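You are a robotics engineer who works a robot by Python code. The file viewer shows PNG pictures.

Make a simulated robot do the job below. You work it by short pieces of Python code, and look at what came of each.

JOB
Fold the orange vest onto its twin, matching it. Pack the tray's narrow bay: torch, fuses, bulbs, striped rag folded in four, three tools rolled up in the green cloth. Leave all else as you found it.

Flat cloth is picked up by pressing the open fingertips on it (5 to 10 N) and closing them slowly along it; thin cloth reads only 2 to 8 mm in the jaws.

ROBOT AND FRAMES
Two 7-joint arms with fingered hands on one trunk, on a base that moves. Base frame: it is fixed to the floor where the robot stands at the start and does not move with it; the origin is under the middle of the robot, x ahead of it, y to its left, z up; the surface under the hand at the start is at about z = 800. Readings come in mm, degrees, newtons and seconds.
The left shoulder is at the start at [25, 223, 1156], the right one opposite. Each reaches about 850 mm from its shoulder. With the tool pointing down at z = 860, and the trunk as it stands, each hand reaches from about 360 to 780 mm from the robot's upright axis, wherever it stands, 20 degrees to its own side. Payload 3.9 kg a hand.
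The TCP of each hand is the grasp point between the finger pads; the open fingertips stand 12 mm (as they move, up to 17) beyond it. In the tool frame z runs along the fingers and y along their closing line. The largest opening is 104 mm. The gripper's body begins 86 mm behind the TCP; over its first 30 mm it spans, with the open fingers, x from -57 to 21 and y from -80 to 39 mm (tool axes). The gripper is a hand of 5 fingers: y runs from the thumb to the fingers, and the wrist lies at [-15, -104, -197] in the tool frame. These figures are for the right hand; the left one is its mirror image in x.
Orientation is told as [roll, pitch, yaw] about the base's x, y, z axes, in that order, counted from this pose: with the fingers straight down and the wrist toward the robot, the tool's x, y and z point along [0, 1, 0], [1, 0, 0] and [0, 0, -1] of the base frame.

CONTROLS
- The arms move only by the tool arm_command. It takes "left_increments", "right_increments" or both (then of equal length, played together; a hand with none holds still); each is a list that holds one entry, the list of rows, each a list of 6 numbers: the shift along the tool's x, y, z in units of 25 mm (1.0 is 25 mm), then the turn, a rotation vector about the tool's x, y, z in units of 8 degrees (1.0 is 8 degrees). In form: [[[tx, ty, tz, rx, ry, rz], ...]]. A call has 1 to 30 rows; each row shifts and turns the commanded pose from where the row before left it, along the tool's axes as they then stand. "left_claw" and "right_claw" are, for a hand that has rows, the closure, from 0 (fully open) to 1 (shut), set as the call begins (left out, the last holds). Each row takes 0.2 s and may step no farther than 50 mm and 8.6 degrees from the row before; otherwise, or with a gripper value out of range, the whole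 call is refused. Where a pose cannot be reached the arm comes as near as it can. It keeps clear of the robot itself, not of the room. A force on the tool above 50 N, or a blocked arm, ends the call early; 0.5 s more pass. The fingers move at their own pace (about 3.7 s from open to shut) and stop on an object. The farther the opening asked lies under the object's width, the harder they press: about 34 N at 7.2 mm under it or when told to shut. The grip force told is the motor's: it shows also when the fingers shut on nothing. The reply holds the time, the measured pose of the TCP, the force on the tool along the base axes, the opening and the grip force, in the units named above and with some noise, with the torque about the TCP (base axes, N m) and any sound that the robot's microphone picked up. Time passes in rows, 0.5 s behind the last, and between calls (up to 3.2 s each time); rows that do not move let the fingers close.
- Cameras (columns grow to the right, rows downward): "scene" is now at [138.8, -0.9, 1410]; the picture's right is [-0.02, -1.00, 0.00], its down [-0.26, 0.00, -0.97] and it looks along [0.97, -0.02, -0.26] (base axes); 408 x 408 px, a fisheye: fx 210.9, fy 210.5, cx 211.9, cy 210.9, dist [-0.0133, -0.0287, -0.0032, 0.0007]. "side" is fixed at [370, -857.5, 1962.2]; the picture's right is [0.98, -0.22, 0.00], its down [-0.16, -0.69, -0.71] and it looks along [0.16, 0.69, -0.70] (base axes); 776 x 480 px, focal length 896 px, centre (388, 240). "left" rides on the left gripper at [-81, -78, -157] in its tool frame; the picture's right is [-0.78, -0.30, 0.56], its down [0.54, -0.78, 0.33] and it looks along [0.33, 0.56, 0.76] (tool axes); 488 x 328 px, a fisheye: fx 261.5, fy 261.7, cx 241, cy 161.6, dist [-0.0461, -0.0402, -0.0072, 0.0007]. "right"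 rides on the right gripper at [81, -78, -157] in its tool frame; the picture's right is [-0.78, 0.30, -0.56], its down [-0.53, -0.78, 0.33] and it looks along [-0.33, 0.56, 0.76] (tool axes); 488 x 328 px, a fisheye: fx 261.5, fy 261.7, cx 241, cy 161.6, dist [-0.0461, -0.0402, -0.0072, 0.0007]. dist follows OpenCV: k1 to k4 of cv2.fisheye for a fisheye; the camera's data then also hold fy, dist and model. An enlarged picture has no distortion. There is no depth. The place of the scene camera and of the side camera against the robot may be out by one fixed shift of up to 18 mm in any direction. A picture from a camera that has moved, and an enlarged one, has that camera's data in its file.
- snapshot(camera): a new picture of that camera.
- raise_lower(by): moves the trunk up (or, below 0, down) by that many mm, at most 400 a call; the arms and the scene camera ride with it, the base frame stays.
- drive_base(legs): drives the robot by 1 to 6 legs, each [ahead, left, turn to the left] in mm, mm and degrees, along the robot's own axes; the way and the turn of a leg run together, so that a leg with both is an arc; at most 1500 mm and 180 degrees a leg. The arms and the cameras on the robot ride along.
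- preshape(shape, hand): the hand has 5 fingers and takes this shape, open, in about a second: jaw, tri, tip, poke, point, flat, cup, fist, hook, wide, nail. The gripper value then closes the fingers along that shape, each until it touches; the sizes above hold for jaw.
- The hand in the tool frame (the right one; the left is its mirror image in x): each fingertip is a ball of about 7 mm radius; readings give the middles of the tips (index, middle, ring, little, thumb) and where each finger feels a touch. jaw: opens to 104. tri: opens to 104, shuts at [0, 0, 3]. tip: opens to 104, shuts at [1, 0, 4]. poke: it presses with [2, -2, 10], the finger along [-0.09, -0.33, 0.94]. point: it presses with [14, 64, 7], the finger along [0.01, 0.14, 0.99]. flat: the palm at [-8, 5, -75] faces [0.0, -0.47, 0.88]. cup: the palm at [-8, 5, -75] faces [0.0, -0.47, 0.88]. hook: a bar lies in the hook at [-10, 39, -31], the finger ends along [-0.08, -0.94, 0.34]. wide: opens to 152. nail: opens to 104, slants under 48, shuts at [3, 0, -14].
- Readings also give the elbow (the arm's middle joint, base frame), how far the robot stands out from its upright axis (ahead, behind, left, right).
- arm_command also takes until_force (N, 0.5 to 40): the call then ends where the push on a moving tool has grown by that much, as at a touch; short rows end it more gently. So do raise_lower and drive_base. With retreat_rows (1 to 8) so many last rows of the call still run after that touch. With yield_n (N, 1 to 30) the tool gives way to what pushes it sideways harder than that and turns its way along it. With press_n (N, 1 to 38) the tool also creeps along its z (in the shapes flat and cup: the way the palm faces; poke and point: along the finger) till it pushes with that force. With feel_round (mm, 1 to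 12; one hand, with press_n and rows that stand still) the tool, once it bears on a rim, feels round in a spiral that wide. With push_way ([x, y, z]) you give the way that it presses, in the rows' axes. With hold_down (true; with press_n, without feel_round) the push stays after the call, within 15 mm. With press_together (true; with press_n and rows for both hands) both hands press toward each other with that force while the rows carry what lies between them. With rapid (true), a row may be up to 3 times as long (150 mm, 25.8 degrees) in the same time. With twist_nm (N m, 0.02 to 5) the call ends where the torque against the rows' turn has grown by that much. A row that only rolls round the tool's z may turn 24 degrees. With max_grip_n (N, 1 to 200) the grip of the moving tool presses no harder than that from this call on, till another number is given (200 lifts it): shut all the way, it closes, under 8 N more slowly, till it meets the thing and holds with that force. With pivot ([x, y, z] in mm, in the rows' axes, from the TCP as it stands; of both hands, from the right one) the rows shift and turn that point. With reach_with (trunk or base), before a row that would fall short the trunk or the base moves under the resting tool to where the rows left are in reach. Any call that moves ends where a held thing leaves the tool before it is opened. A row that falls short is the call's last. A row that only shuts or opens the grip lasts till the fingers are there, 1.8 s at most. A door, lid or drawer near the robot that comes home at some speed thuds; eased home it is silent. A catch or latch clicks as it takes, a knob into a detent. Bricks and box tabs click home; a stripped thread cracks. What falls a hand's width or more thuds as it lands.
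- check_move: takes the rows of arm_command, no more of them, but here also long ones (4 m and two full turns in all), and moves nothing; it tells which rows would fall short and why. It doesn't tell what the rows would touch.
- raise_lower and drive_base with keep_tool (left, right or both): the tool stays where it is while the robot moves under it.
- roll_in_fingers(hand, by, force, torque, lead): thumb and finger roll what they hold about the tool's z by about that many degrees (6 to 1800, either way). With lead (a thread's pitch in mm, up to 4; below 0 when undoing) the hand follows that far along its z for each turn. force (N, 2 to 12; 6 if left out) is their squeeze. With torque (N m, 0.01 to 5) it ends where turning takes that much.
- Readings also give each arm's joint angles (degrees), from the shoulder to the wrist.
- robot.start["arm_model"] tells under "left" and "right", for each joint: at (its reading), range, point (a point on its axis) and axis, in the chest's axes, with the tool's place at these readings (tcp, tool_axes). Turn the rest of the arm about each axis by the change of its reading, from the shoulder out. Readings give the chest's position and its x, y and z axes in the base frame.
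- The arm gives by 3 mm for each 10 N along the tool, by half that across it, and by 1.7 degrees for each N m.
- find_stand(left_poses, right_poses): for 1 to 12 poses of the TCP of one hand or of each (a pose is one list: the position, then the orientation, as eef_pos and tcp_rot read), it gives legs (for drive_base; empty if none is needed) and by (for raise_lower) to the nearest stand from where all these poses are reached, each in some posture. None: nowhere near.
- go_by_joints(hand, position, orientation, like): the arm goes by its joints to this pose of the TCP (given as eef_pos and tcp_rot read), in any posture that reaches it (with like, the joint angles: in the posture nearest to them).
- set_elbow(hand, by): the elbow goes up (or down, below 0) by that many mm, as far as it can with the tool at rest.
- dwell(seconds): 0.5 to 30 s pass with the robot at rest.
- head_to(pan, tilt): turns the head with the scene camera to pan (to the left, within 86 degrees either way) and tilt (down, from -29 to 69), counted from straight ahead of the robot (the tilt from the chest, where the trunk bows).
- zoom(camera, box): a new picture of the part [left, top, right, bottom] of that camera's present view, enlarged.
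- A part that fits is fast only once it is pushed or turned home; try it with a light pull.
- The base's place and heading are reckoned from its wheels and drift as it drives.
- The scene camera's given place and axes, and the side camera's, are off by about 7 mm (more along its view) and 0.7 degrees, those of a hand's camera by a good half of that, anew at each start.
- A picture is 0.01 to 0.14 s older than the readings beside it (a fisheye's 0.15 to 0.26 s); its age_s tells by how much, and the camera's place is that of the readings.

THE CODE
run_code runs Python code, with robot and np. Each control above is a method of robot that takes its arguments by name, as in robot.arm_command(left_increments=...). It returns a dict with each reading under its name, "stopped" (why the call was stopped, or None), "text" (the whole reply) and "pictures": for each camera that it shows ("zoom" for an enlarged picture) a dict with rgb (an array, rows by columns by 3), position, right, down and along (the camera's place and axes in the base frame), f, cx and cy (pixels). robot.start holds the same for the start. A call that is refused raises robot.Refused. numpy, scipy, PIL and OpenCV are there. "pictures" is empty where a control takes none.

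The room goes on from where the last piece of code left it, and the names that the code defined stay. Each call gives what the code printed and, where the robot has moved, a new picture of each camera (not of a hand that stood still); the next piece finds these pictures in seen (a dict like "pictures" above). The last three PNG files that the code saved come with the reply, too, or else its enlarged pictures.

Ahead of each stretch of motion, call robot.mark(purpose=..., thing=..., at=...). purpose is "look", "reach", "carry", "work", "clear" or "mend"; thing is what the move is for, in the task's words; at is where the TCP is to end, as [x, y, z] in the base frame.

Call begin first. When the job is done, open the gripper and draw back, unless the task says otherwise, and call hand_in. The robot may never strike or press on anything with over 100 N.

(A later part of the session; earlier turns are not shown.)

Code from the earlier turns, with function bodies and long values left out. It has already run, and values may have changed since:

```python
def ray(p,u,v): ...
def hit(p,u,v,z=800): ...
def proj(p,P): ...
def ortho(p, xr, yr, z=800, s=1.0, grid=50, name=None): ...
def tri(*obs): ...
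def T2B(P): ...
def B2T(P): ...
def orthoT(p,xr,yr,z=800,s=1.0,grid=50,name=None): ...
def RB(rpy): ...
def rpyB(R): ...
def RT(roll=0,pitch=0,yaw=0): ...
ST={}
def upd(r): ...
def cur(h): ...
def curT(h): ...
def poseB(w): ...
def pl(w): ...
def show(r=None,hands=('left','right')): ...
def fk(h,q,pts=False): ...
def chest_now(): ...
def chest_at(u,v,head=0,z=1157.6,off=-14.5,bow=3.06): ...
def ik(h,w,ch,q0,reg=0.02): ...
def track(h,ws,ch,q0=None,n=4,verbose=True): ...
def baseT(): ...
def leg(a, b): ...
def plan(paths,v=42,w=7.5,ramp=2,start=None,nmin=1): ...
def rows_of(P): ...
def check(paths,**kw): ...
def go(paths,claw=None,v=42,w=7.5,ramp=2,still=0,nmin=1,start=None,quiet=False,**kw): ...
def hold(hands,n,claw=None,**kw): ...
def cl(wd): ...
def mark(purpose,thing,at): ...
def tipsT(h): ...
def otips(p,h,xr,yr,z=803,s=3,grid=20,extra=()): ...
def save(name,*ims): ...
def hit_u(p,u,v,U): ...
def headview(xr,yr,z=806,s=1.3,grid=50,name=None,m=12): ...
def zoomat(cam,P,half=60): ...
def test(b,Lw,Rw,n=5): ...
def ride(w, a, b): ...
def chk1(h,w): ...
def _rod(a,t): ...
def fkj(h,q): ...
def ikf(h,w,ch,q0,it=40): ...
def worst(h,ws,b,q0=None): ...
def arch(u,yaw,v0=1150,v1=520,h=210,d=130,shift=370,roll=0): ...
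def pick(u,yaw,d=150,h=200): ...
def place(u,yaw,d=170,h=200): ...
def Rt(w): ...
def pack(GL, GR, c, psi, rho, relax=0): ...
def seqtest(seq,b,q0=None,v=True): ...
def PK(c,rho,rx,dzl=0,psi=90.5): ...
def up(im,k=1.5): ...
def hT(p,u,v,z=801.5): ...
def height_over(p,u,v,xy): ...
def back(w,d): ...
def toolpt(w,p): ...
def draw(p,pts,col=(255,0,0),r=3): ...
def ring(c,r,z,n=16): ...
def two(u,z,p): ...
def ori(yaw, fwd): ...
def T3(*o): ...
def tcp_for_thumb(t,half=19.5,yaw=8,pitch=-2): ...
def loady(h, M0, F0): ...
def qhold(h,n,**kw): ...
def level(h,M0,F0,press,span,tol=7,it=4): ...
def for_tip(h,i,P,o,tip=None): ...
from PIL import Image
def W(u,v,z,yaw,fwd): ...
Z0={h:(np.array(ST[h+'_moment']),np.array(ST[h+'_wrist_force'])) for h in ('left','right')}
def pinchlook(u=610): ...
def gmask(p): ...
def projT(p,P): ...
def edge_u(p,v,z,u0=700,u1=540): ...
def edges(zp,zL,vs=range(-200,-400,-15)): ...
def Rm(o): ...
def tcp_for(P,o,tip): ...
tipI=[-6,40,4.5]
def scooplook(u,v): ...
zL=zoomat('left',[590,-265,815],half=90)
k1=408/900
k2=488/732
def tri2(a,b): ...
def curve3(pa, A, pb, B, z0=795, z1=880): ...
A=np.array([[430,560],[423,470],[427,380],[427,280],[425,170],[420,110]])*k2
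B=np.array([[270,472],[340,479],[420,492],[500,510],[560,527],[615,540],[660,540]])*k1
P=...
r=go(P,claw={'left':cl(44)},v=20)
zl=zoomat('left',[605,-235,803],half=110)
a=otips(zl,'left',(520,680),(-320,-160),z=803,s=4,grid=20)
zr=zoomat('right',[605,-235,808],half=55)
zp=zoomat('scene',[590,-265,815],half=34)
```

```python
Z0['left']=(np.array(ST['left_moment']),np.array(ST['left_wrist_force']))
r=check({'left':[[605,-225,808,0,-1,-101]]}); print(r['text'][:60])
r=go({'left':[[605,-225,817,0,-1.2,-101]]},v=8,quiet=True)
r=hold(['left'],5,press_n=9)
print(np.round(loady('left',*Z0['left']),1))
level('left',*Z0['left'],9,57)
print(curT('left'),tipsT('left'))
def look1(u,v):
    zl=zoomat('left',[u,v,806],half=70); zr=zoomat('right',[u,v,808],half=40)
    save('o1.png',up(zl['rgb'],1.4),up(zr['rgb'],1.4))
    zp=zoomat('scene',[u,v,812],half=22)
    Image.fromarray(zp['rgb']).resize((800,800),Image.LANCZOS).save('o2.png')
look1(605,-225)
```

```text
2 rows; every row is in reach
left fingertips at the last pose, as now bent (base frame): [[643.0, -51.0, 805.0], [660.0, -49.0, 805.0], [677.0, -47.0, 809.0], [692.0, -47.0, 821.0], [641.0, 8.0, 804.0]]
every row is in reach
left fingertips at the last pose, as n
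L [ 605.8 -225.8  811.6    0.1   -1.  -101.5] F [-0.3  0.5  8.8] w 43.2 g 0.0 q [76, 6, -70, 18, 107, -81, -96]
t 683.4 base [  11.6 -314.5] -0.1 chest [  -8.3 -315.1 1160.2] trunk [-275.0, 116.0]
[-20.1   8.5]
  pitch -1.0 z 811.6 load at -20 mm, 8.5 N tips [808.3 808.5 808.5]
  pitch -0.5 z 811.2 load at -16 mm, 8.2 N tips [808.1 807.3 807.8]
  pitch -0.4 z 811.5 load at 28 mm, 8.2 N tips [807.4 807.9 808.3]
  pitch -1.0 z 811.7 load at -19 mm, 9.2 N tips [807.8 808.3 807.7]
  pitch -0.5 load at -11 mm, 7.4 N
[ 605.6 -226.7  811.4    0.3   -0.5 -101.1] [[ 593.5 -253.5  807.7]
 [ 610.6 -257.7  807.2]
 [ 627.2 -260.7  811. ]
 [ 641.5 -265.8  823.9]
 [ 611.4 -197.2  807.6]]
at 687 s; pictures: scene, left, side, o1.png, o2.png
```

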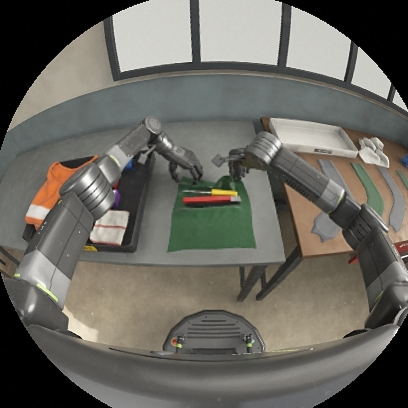

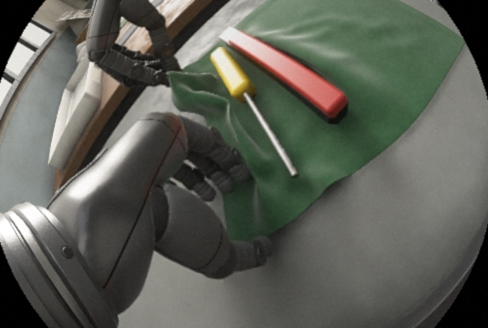

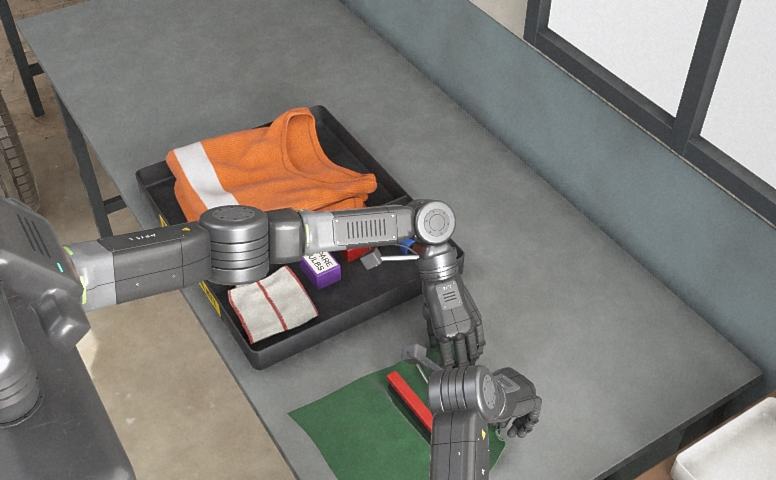

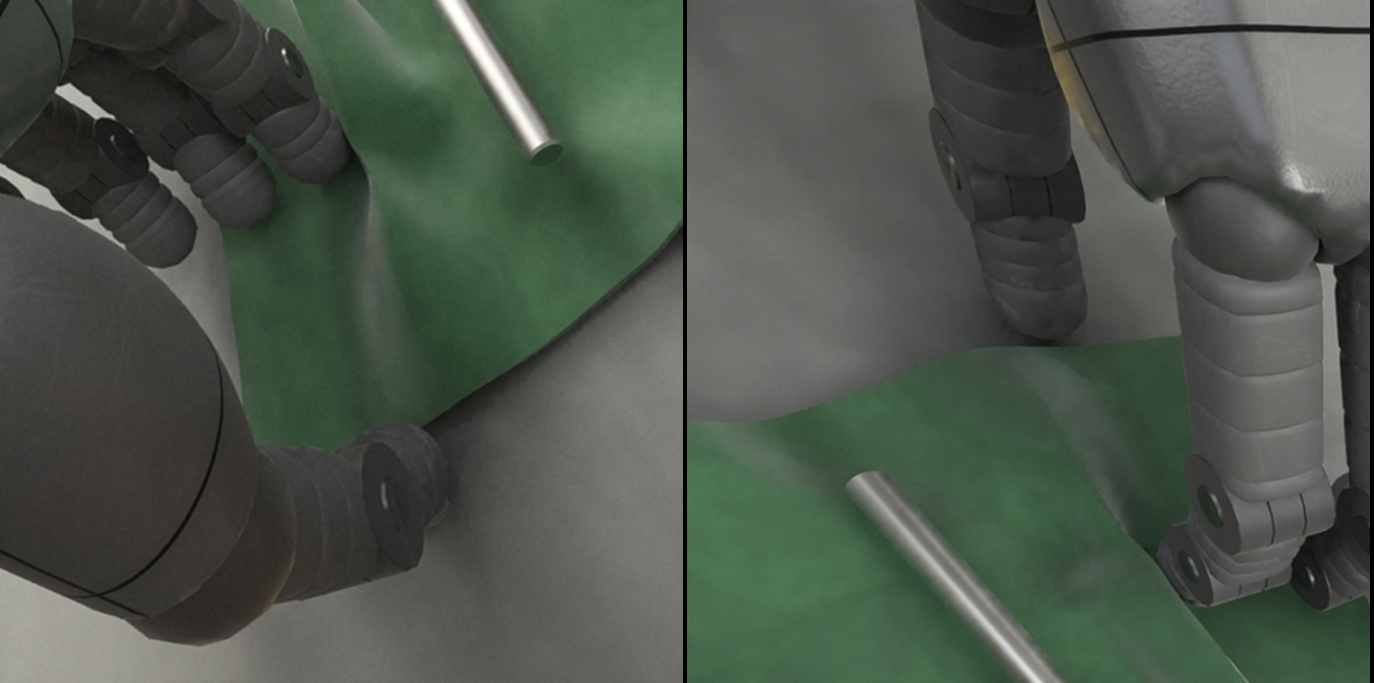

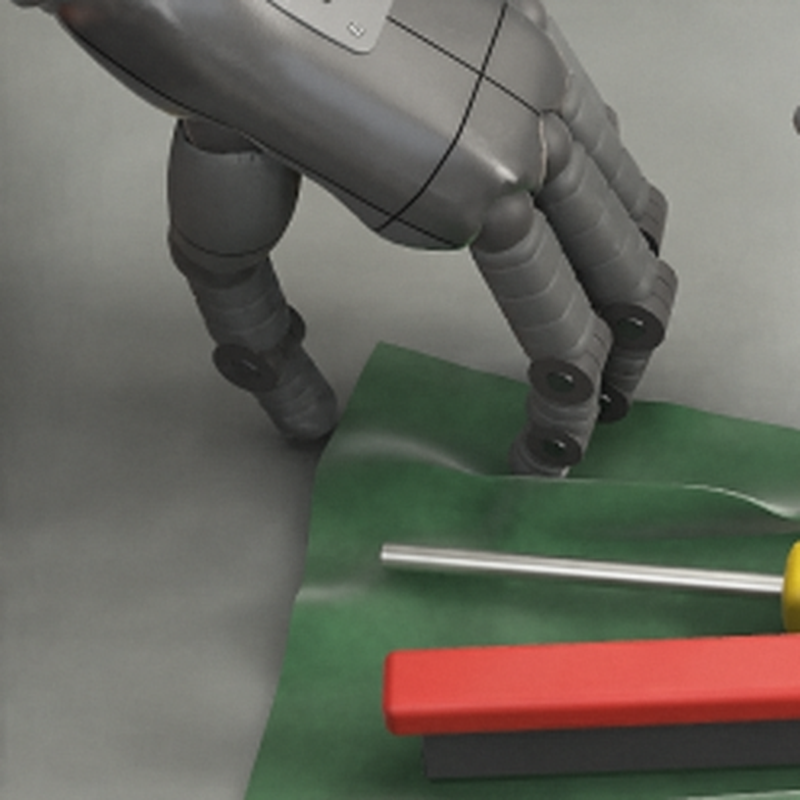

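```python
c=curT('left')
r=go({'left':[[c[0],c[1],c[2],0,-0.25,-101]]},claw={'left':cl(24)},nmin=4,ramp=0,press_n=9)
print(np.round(loady('left',*Z0['left']),1),tipsT('left')[[0,1,4]])
look1(605,-225)
```

```text
L [ 605.6 -226.   809.     0.2   -0.1 -101. ] F [0.8 0.2 5.6] w 19.6 g 10.9 q [76, 7, -71, 22, 106, -80, -94]
t 688.8 base [  11.7 -314.6] -0.2 chest [  -7.5 -315.1 1160.1] trunk [-275.0, 116.0]
[14.   5.3] [[ 598.2 -234.1  807.9]
 [ 614.4 -237.7  808.2]
 [ 605.  -222.6  812.1]]
at 689 s; pictures: scene, left, side, o1.png, o2.png
```

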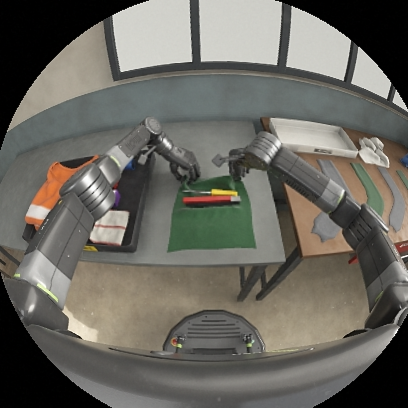

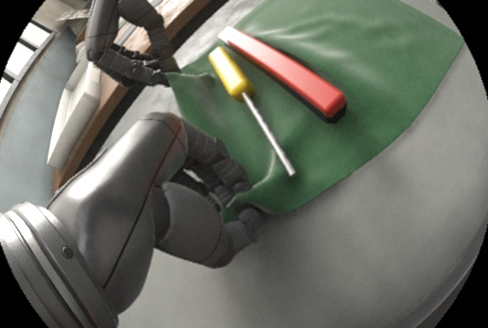

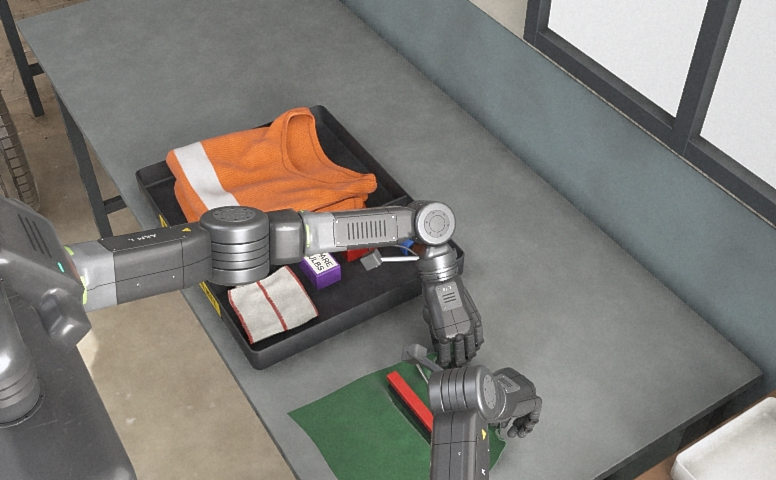

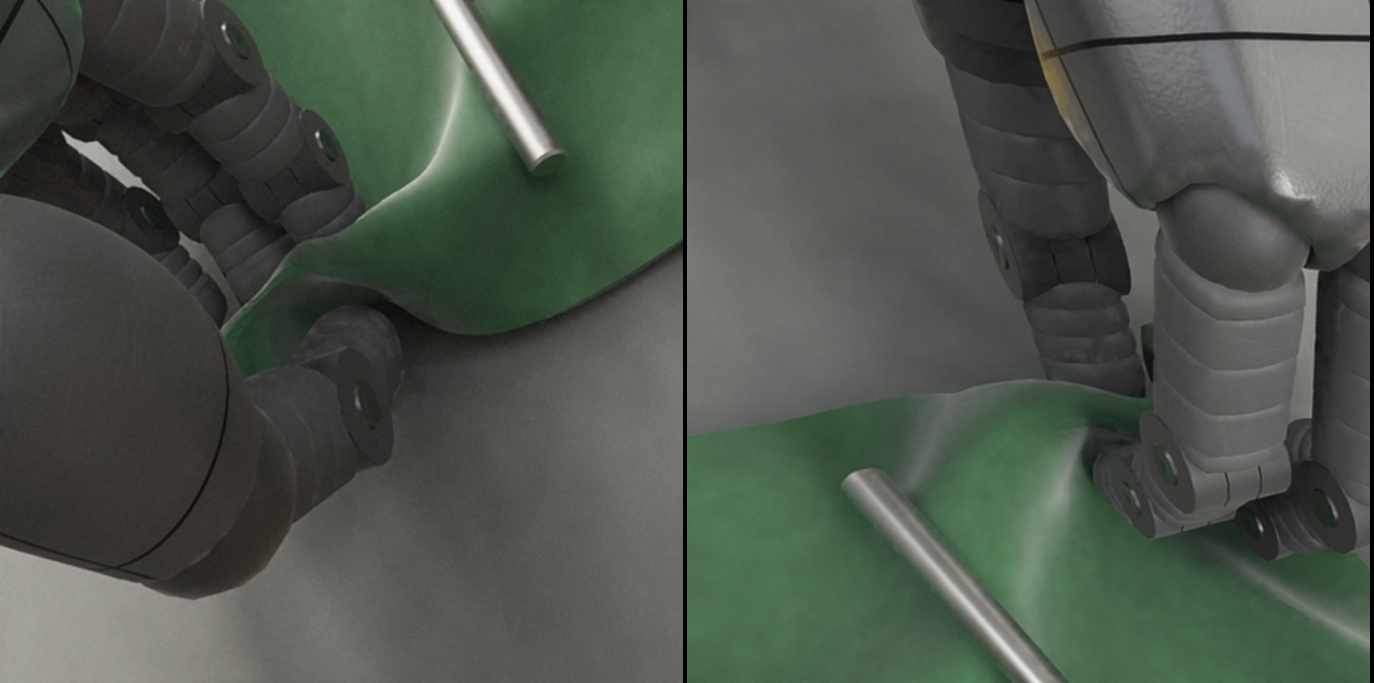

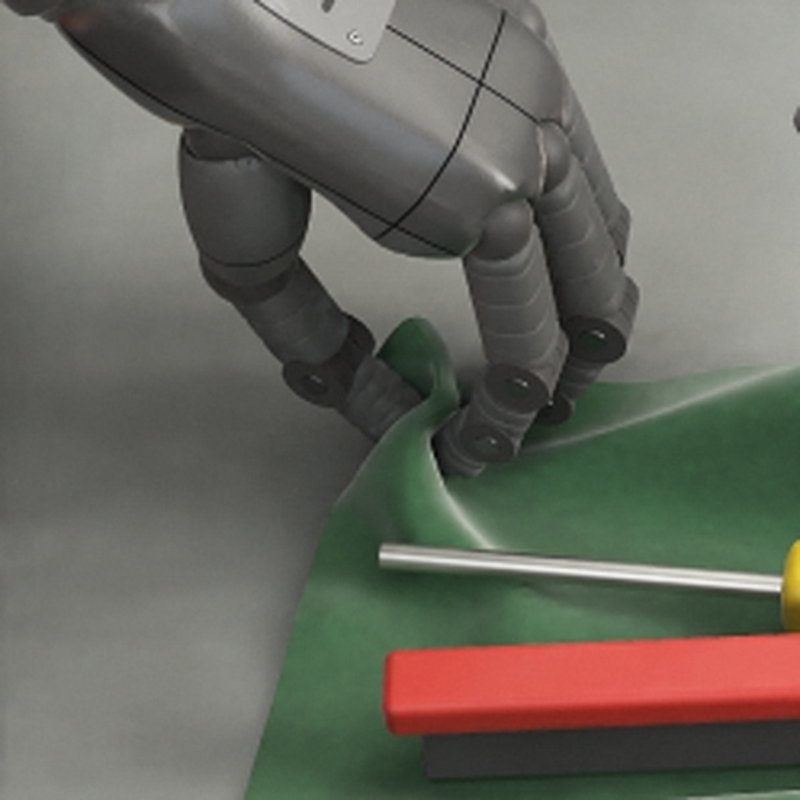

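```python
r=hold(['left'],4,claw={'left':1},press_n=5)
mark('work','green cloth',[490,-400,835])
P={'left':[[602,-226,832,0,0,-103],[585,-228,860,0,0,-112]],'right':[[586,-395,851,0,-2,14],[578,-397,860,0,-4,14]]}
r=check(P,v=12); print(r['text'][:40])
r=go(P,v=12)
def look2(u=550):
    zp=zoomat('scene',[u,-313,830],half=52)
    Image.fromarray(zp['rgb']).resize((900,900),Image.LANCZOS).save('o1.png')
    pl_=robot.snapshot(camera='left')['pictures']['left'];pr=robot.snapshot(camera='right')['pictures']['right']
    save('o2.png',up(pl_['rgb'],1.7),up(pr['rgb'],1.7))
    zs=zoomat('side',[u,-320,825],half=80)
    Image.fromarray(zs['rgb']).resize((1164,720),Image.LANCZOS).save('o3.png')
look2()
```

```text
L [ 605.  -225.7  811.8    0.1   -0.2 -101. ] F [-0.7  0.5  7.3] w 1.8 g 34.2 q [76, 7, -71, 22, 106, -80, -93]
t 690.1 base [  11.6 -314.5] -0.1 chest [  -8.1 -315.  1160.1] trunk [-275.0, 116.0]
7 rows; every row is in reach
left fingertips at the last pose, as now bent (base frame): [[619.0, -40.0, 852.0], [640.0, -36.0, 853.0], [655.0, -34.0, 855.0], [670.0, -37.0, 868.0], [627.0, -30.0, 857.0]]
right fingertips at the last pose, as now bent (base frame): [[679.0, -181.0, 855.0], [683.0, -195.0, 855.0], [689.0, -216.0, 859.0], [698.0, -227.0, 872.0], [672.0, -191.0, 860.0]]
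every row is in reach
left fingertips at
L [ 584.8 -227.6  856.5   -0.2    0.1 -112.1] F [ 0.2 -0.3 -0.2] w 0.0 g 34.5 q [78, 11, -70, 33, 105, -88, -93]
R [ 578.3 -397.   860.1    0.1   -3.8   13.7] F [-0.   0.2  0.3] w 0.0 g 34.1 q [59, 28, -62, 94, 33, -71, 44]
t 692.0 base [  11.6 -314.5] -0.1 chest [  -7.2 -315.1 1160.1] trunk [-275.0, 116.0]
at 692 s; pictures: scene, right, left, side, o1.png, o2.png, o3.png
```

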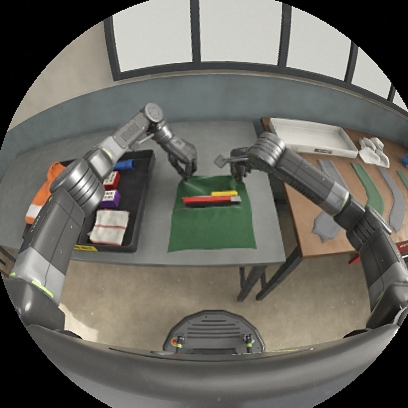

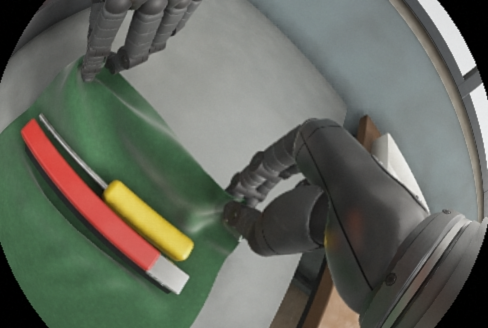

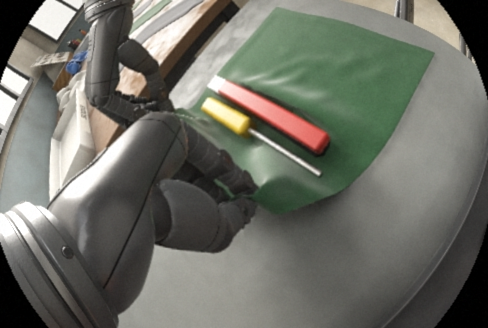

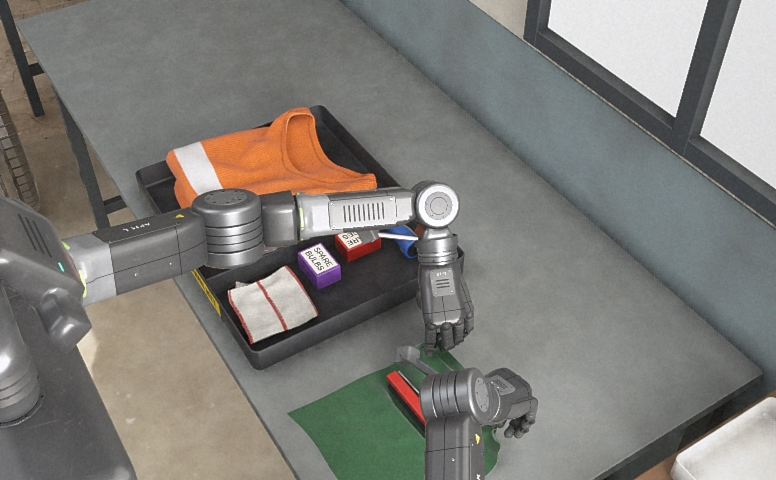

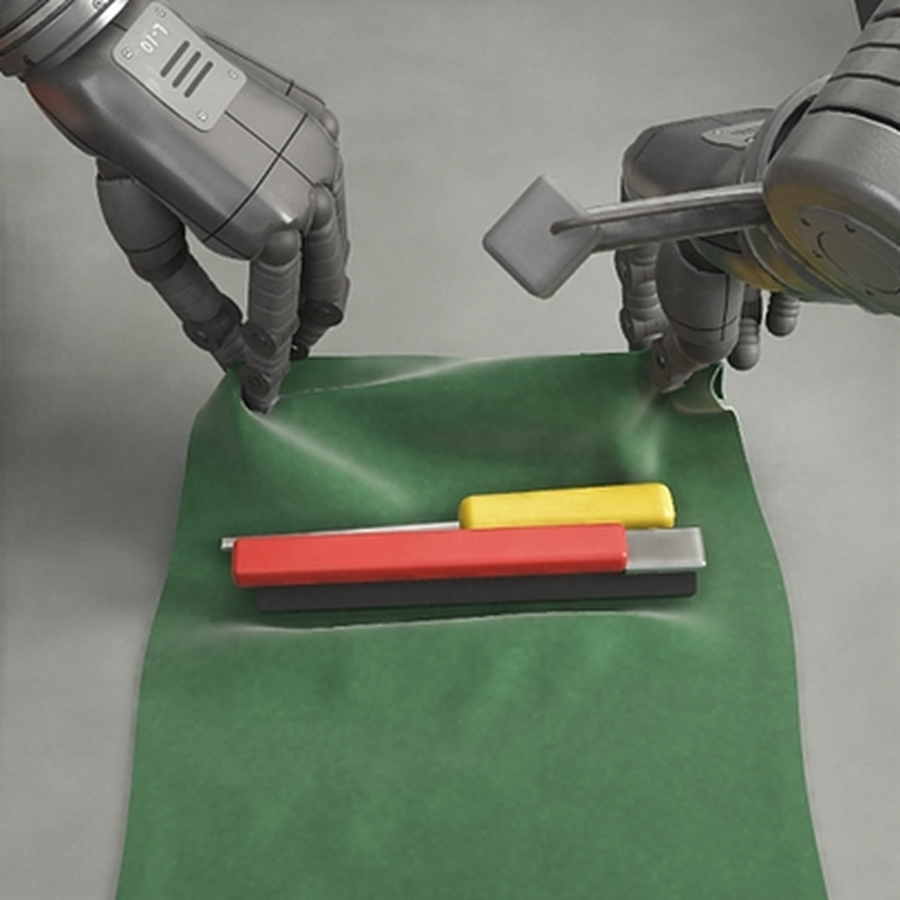

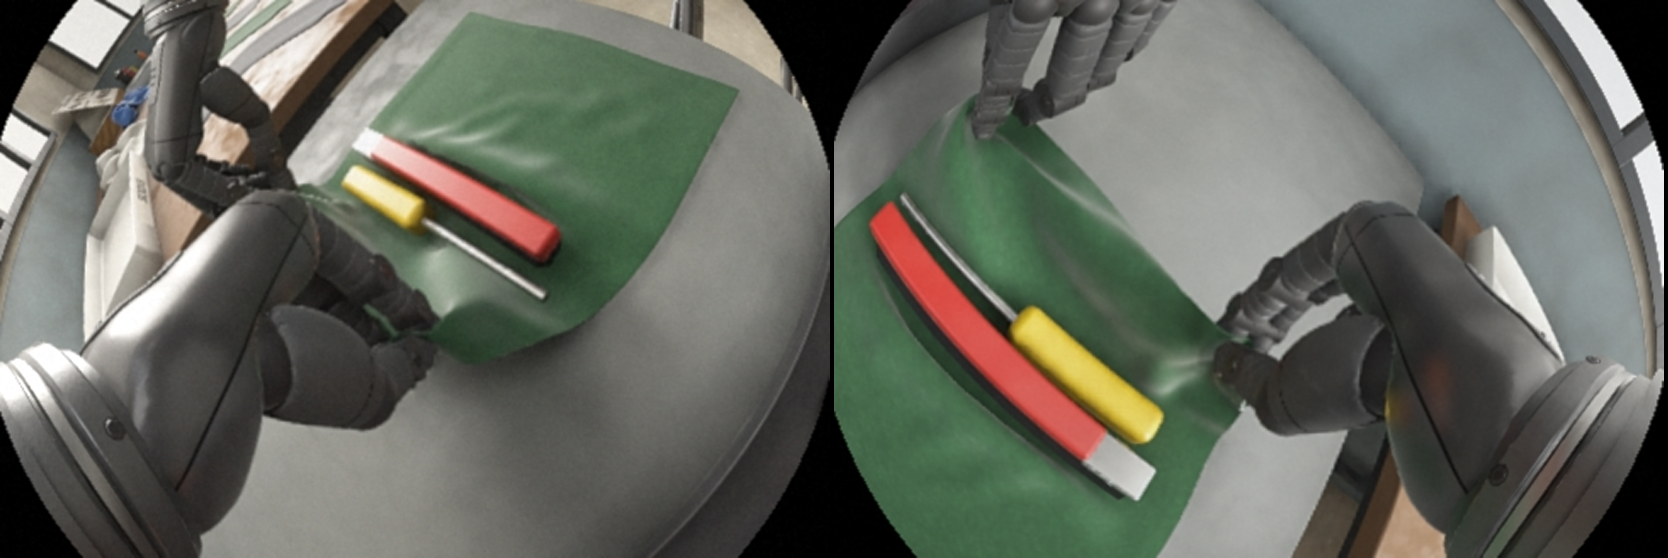

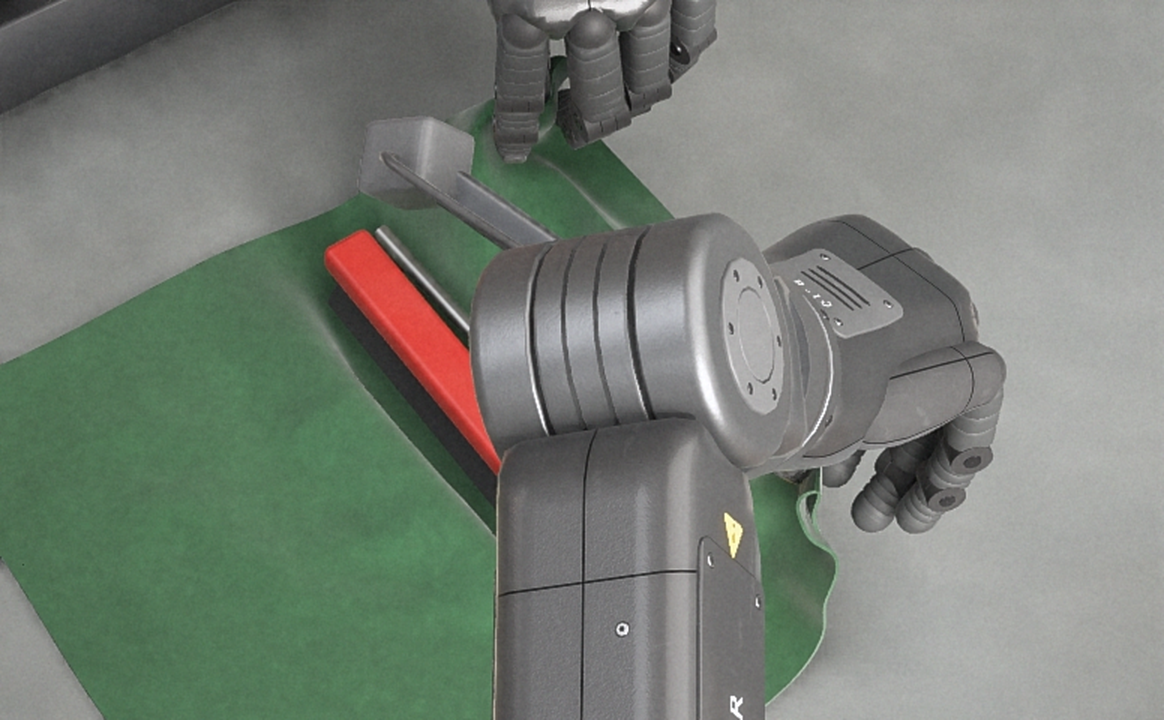

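```python
zr=zoomat('right',[520,-340,822],half=150)
zp=zoomat('scene',[520,-313,825],half=52)
a=orthoT(zr,(460,600),(-450,-180),z=824,s=3.5,grid=20)
b=orthoT(zp,(460,600),(-450,-180),z=831,s=3.5,grid=20)
save('o1.png',np.vstack([a,b]))
print(zr['position'],tipsT('left'),tipsT('right'))
```

```text
[ 556.4 -170.9 1012.1] [[ 573.2 -234.2  851. ]
 [ 596.1 -233.8  852.2]
 [ 610.8 -238.1  854.8]
 [ 624.  -244.7  867.6]
 [ 584.4 -228.5  856.2]] [[ 586.3 -387.1  854.8]
 [ 586.1 -402.9  855.7]
 [ 585.2 -423.8  859.1]
 [ 589.6 -437.7  871.8]
 [ 576.6 -394.5  859. ]]
at 692 s; pictures: o1.png
```

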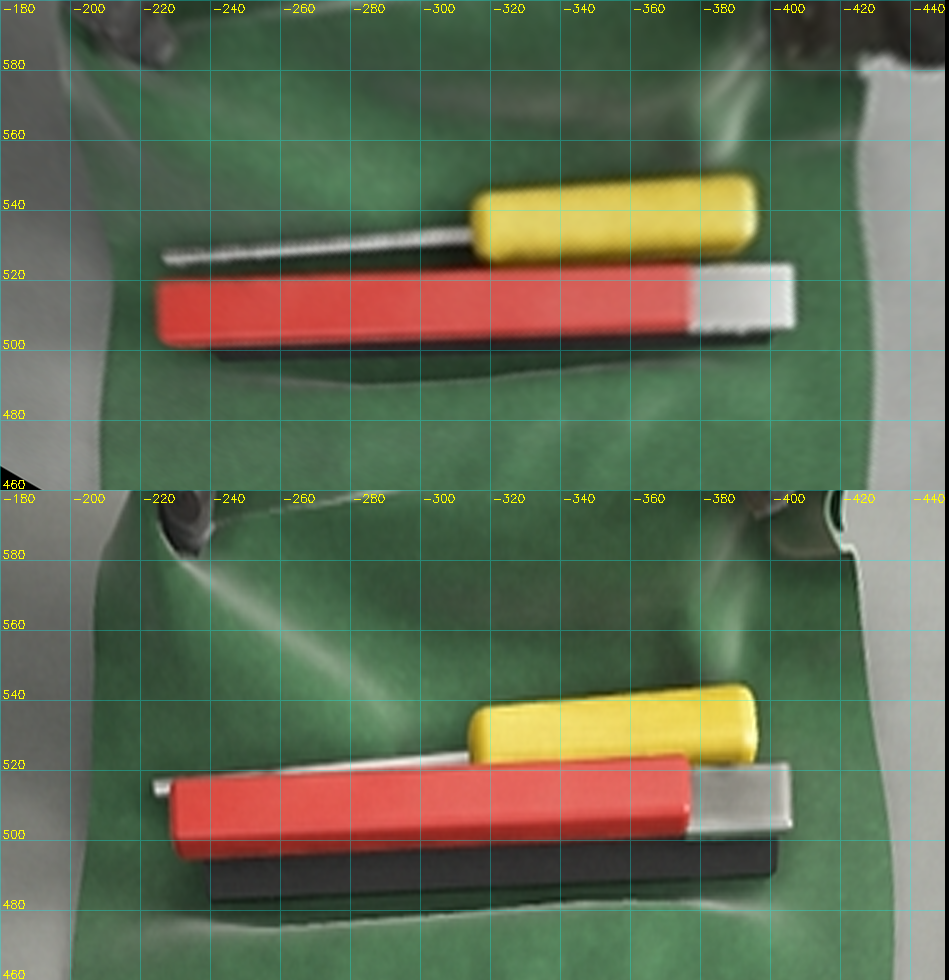

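```python
def pts(h,w):
    R=Rm(w[3:]); m=-1 if h=='left' else 1
    L={'cam':[81*m,-78,-157],'wrist':[-15*m,-104,-197],'thumb':[0,-60,-65],'knuck':[10*m,40,-70],'little':[-50*m,35,-60]}
    return {k:np.round(np.array(w[:3])+R@np.array(p)).astype(int).tolist() for k,p in L.items()}
PR=[W(560,-398,880,14,10),W(530,-399,888,14,20),W(499,-399,871,14,32),W(483,-399,849,14,38),W(477,-399,833,14,40)]
PL=[W(558,-228,873,-118,12),W(529,-228,880,-124,26),W(499,-228,869,-130,42),W(484,-228,853,-135,52),W(478,-228,841,-136,55)]
for a,b in zip(PL,PR): print(pts('left',a)); print('   ',pts('right',b))
r=check({'left':PL,'right':PR},v=12); print(r['text'][:400])
```

```text
{'cam': [491, -121, 1019], 'wrist': [578, -143, 1079], 'thumb': [572, -175, 942], 'knuck': [516, -259, 936], 'little': [573, -282, 937]}
    {'cam': [439, -338, 1018], 'wrist': [430, -438, 1057], 'thumb': [491, -413, 934], 'knuck': [584, -379, 955], 'little': [595, -438, 947]}
{'cam': [439, -118, 1011], 'wrist': [506, -150, 1088], 'thumb': [531, -178, 953], 'knuck': [471, -256, 929], 'little': [522, -285, 944]}
    {'cam': [387, -339, 1003], 'wrist': [371, -439, 1040], 'thumb': [453, -414, 929], 'knuck': [540, -380, 966], 'little': [553, -439, 960]}
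{'cam': [385, -116, 978], 'wrist': [425, -158, 1068], 'thumb': [484, -182, 943], 'knuck': [427, -252, 899], 'little': [471, -287, 924]}
    {'cam': [335, -339, 954], 'wrist': [312, -439, 987], 'thumb': [415, -414, 895], 'knuck': [493, -380, 950], 'little': [506, -439, 946]}
{'cam': [359, -116, 948], 'wrist': [381, -165, 1041], 'thumb': [459, -186, 926], 'knuck': [407, -249, 868], 'little': [443, -288, 898]}
    {'cam': [311, -339, 914], 'wrist': [285, -439, 944], 'thumb': [397, -414, 864], 'knuck': [469, -380, 927], 'little': [482, -439, 925]}
{'cam': [349, -116, 931], 'wrist': [366, -167, 1024], 'thumb': [450, -186, 914], 'knuck': [400, -249, 852], 'little': [434, -288, 883]}
    {'cam': [303, -339, 892], 'wrist': [276, -439, 921], 'thumb': [391, -414, 845], 'knuck': [460, -380, 910], 'little': [474, -439, 909]}
14 rows; every row is in reach
left fingertips at the last pose, as now bent (base frame): [[524.0, -66.0, 827.0], [536.0, -72.0, 845.0], [543.0, -80.0, 856.0], [542.0, -93.0, 871.0], [525.0, -65.0, 840.0]]
right fingertips at the last pose, as now bent (base frame): [[585.0, -215.0, 833.0], [589.0, -229.0, 834.0], [593.0, -251.0, 836.0], [593.0, -264.0, 850.0], [577.0, -225.0, 832.0]]
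every row is in reach
left fingertips at the last pose, as now bent (base frame): [[524.0, -66.0, 827.0], [536.0, -72.0, 845.0], [543.0, -80.0, 856.0], [542.0, -93.0, 871.0], [525.0, -65.0, 840.0]]
right fingertips at the last pose, as now bent (base frame): [[585.0, -215.0, 833.0], [589.0, -229.0, 834.0], [593.0, -251.0, 836.0], [593.0, -264.0, 850.0], [577.0, -225.0, 832.0]]
at 692 s; pictures: scene, side
```

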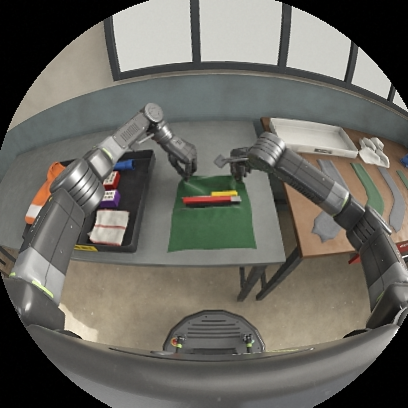

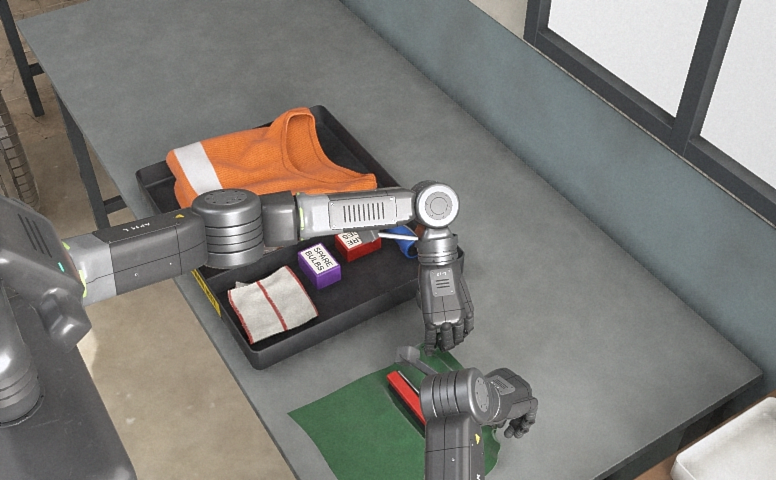

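```python
r=go({'left':PL[:3],'right':PR[:3]},v=12,w=6)
look2(510)
```

```text
L [ 498.5 -227.8  869.1   34.4   25.1 -122.3] F [ 0.5 -0.6 -0.1] w 0.0 g 33.2 q [70, 41, -77, 107, 72, -61, -77]
R [ 498.8 -398.8  870.8   -8.8  -30.7   16.8] F [ 0.1 -0.3 -0.1] w 0.0 g 33.9 q [42, 37, -68, 121, -12, -70, 63]
t 694.6 base [  11.6 -314.5] -0.2 chest [  -8.5 -314.7 1160.1] trunk [-275.0, 116.0]
at 695 s; pictures: scene, right, left, side, o1.png, o2.png, o3.png
```

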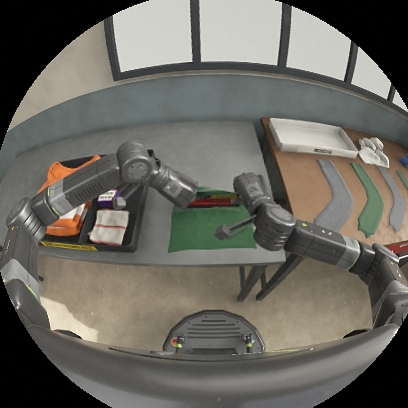

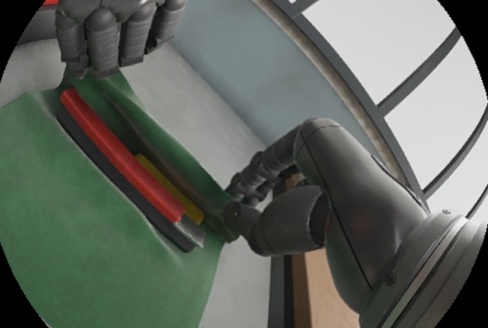

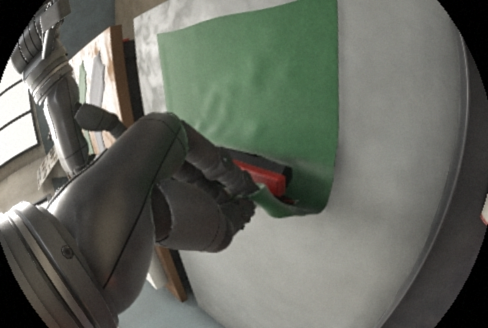

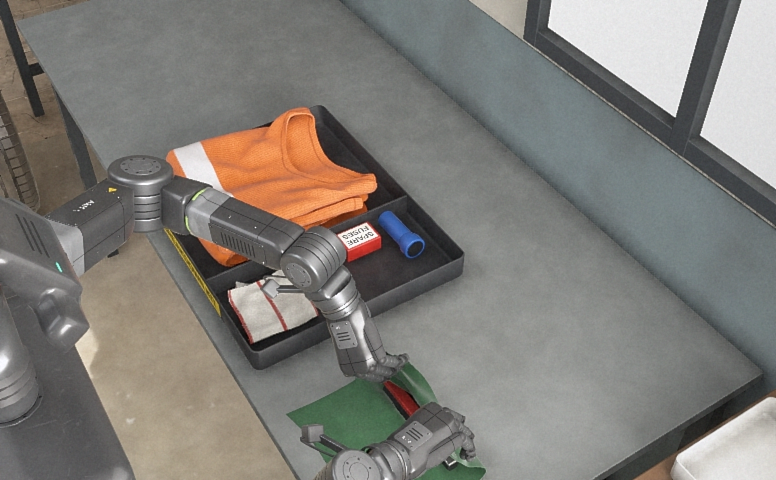

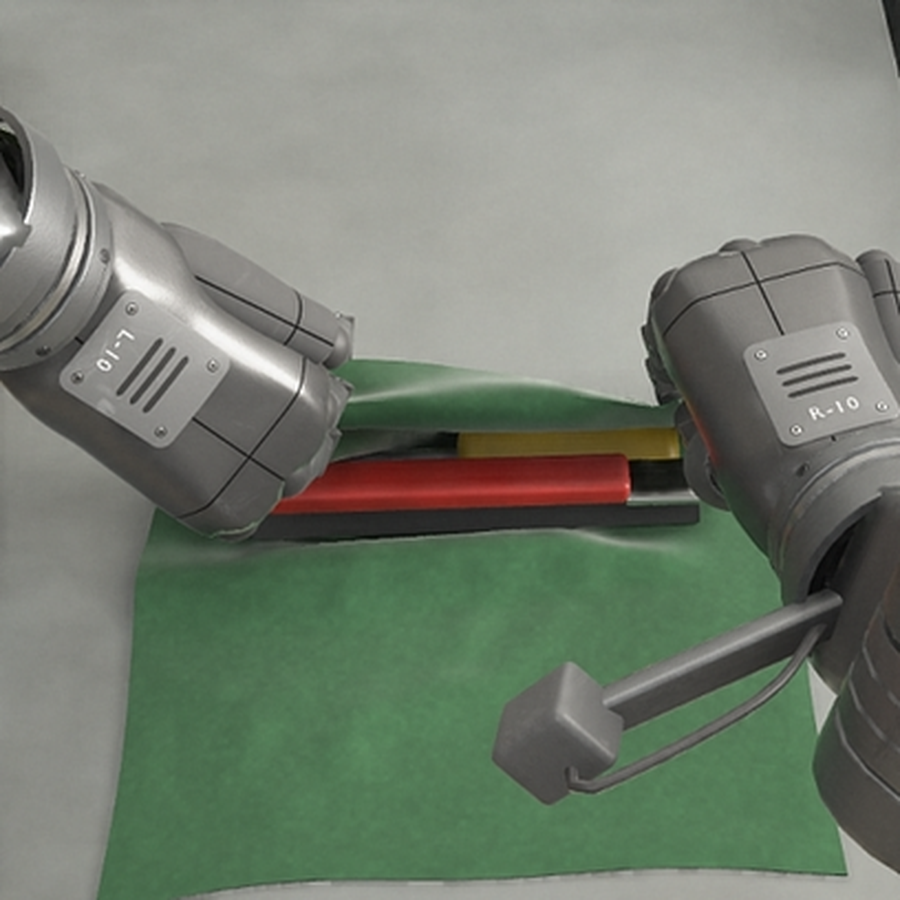

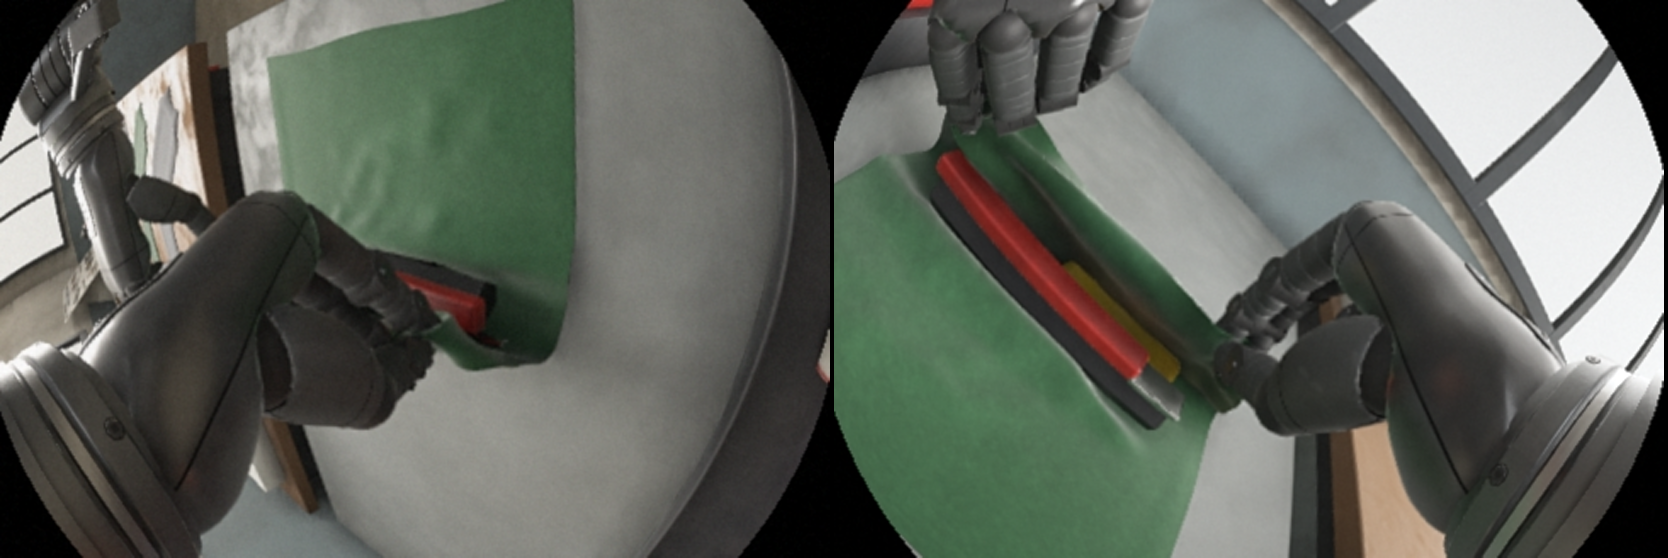

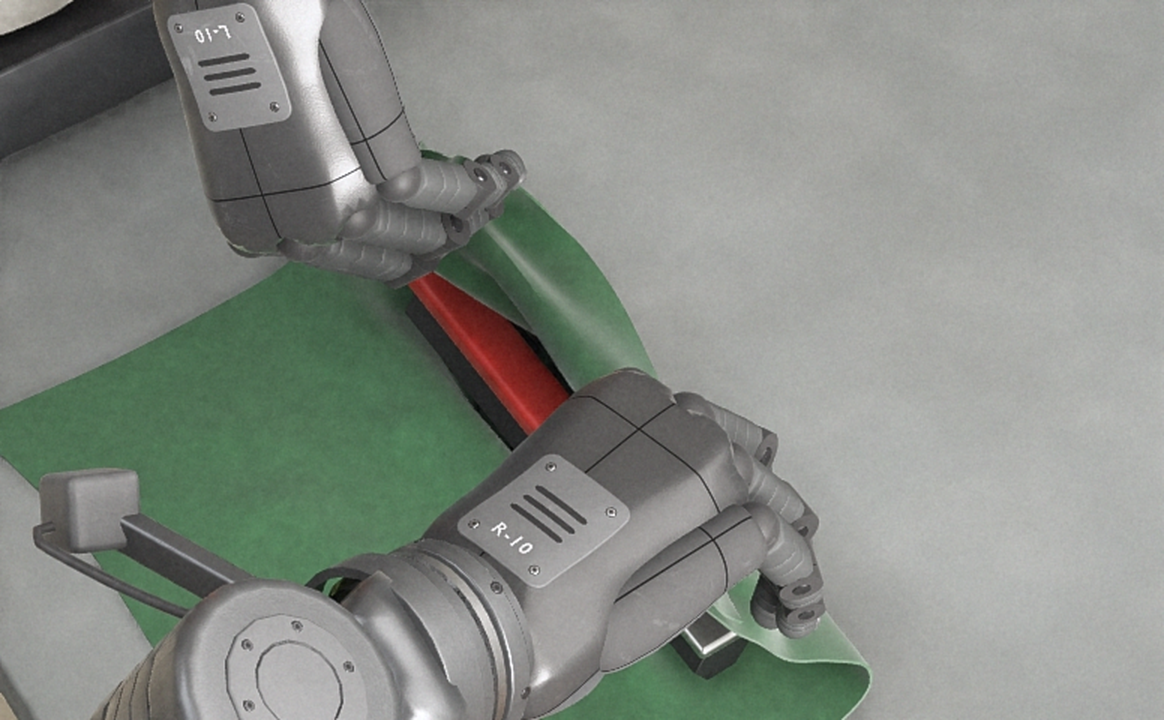

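```python
PL2=[W(486,-227,855,-128,52),W(479,-226,843,-126,60)]
PR2=[W(484,-400,850,14,38),W(477,-401,835,14,40)]
print(pts('left',PL2[1]))
r=check({'left':PL2,'right':PR2},v=10); print(r['text'][:40])
r=go({'left':PL2,'right':PR2},v=9,w=6,until_force=3)
look2(500)
```

```text
{'cam': [333, -115, 904], 'wrist': [345, -151, 1005], 'thumb': [440, -177, 906], 'knuck': [403, -252, 851], 'little': [437, -284, 890]}
7 rows; every row is in reach
left fingertips at the last pose, as now bent (base frame): [[527.0, -66.0, 828.0], [537.0, -68.0, 849.0], [544.0, -74.0, 862.0], [541.0, -85.0, 878.0], [527.0, -64.0, 842.0]]
right fingertips at the last pose, as now bent (base frame): [[586.0, -217.0, 836.0], [590.0, -231.0, 836.0], [594.0, -253.0, 838.0], [594.0, -266.0, 852.0], [578.0, -227.0, 834.0]]
every row is in reach
left fingertips at
L [ 480.2 -226.   842.7   54.9   30.7 -109.8] F [ 0.2 -1.6  0.9] w 0.0 g 33.9 q [57, 46, -79, 119, 36, -50, -61]
R [ 477.  -400.9  836.1  -11.4  -38.6   17.9] F [0.2 0.3 0.3] w 0.0 g 34.1 q [33, 38, -72, 119, -33, -65, 72]
t 697.6 base [  11.6 -314.5] -0.2 chest [  -9.4 -314.6 1160.2] trunk [-275.0, 116.0]
at 698 s; pictures: scene, right, left, side, o1.png, o2.png, o3.png
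```

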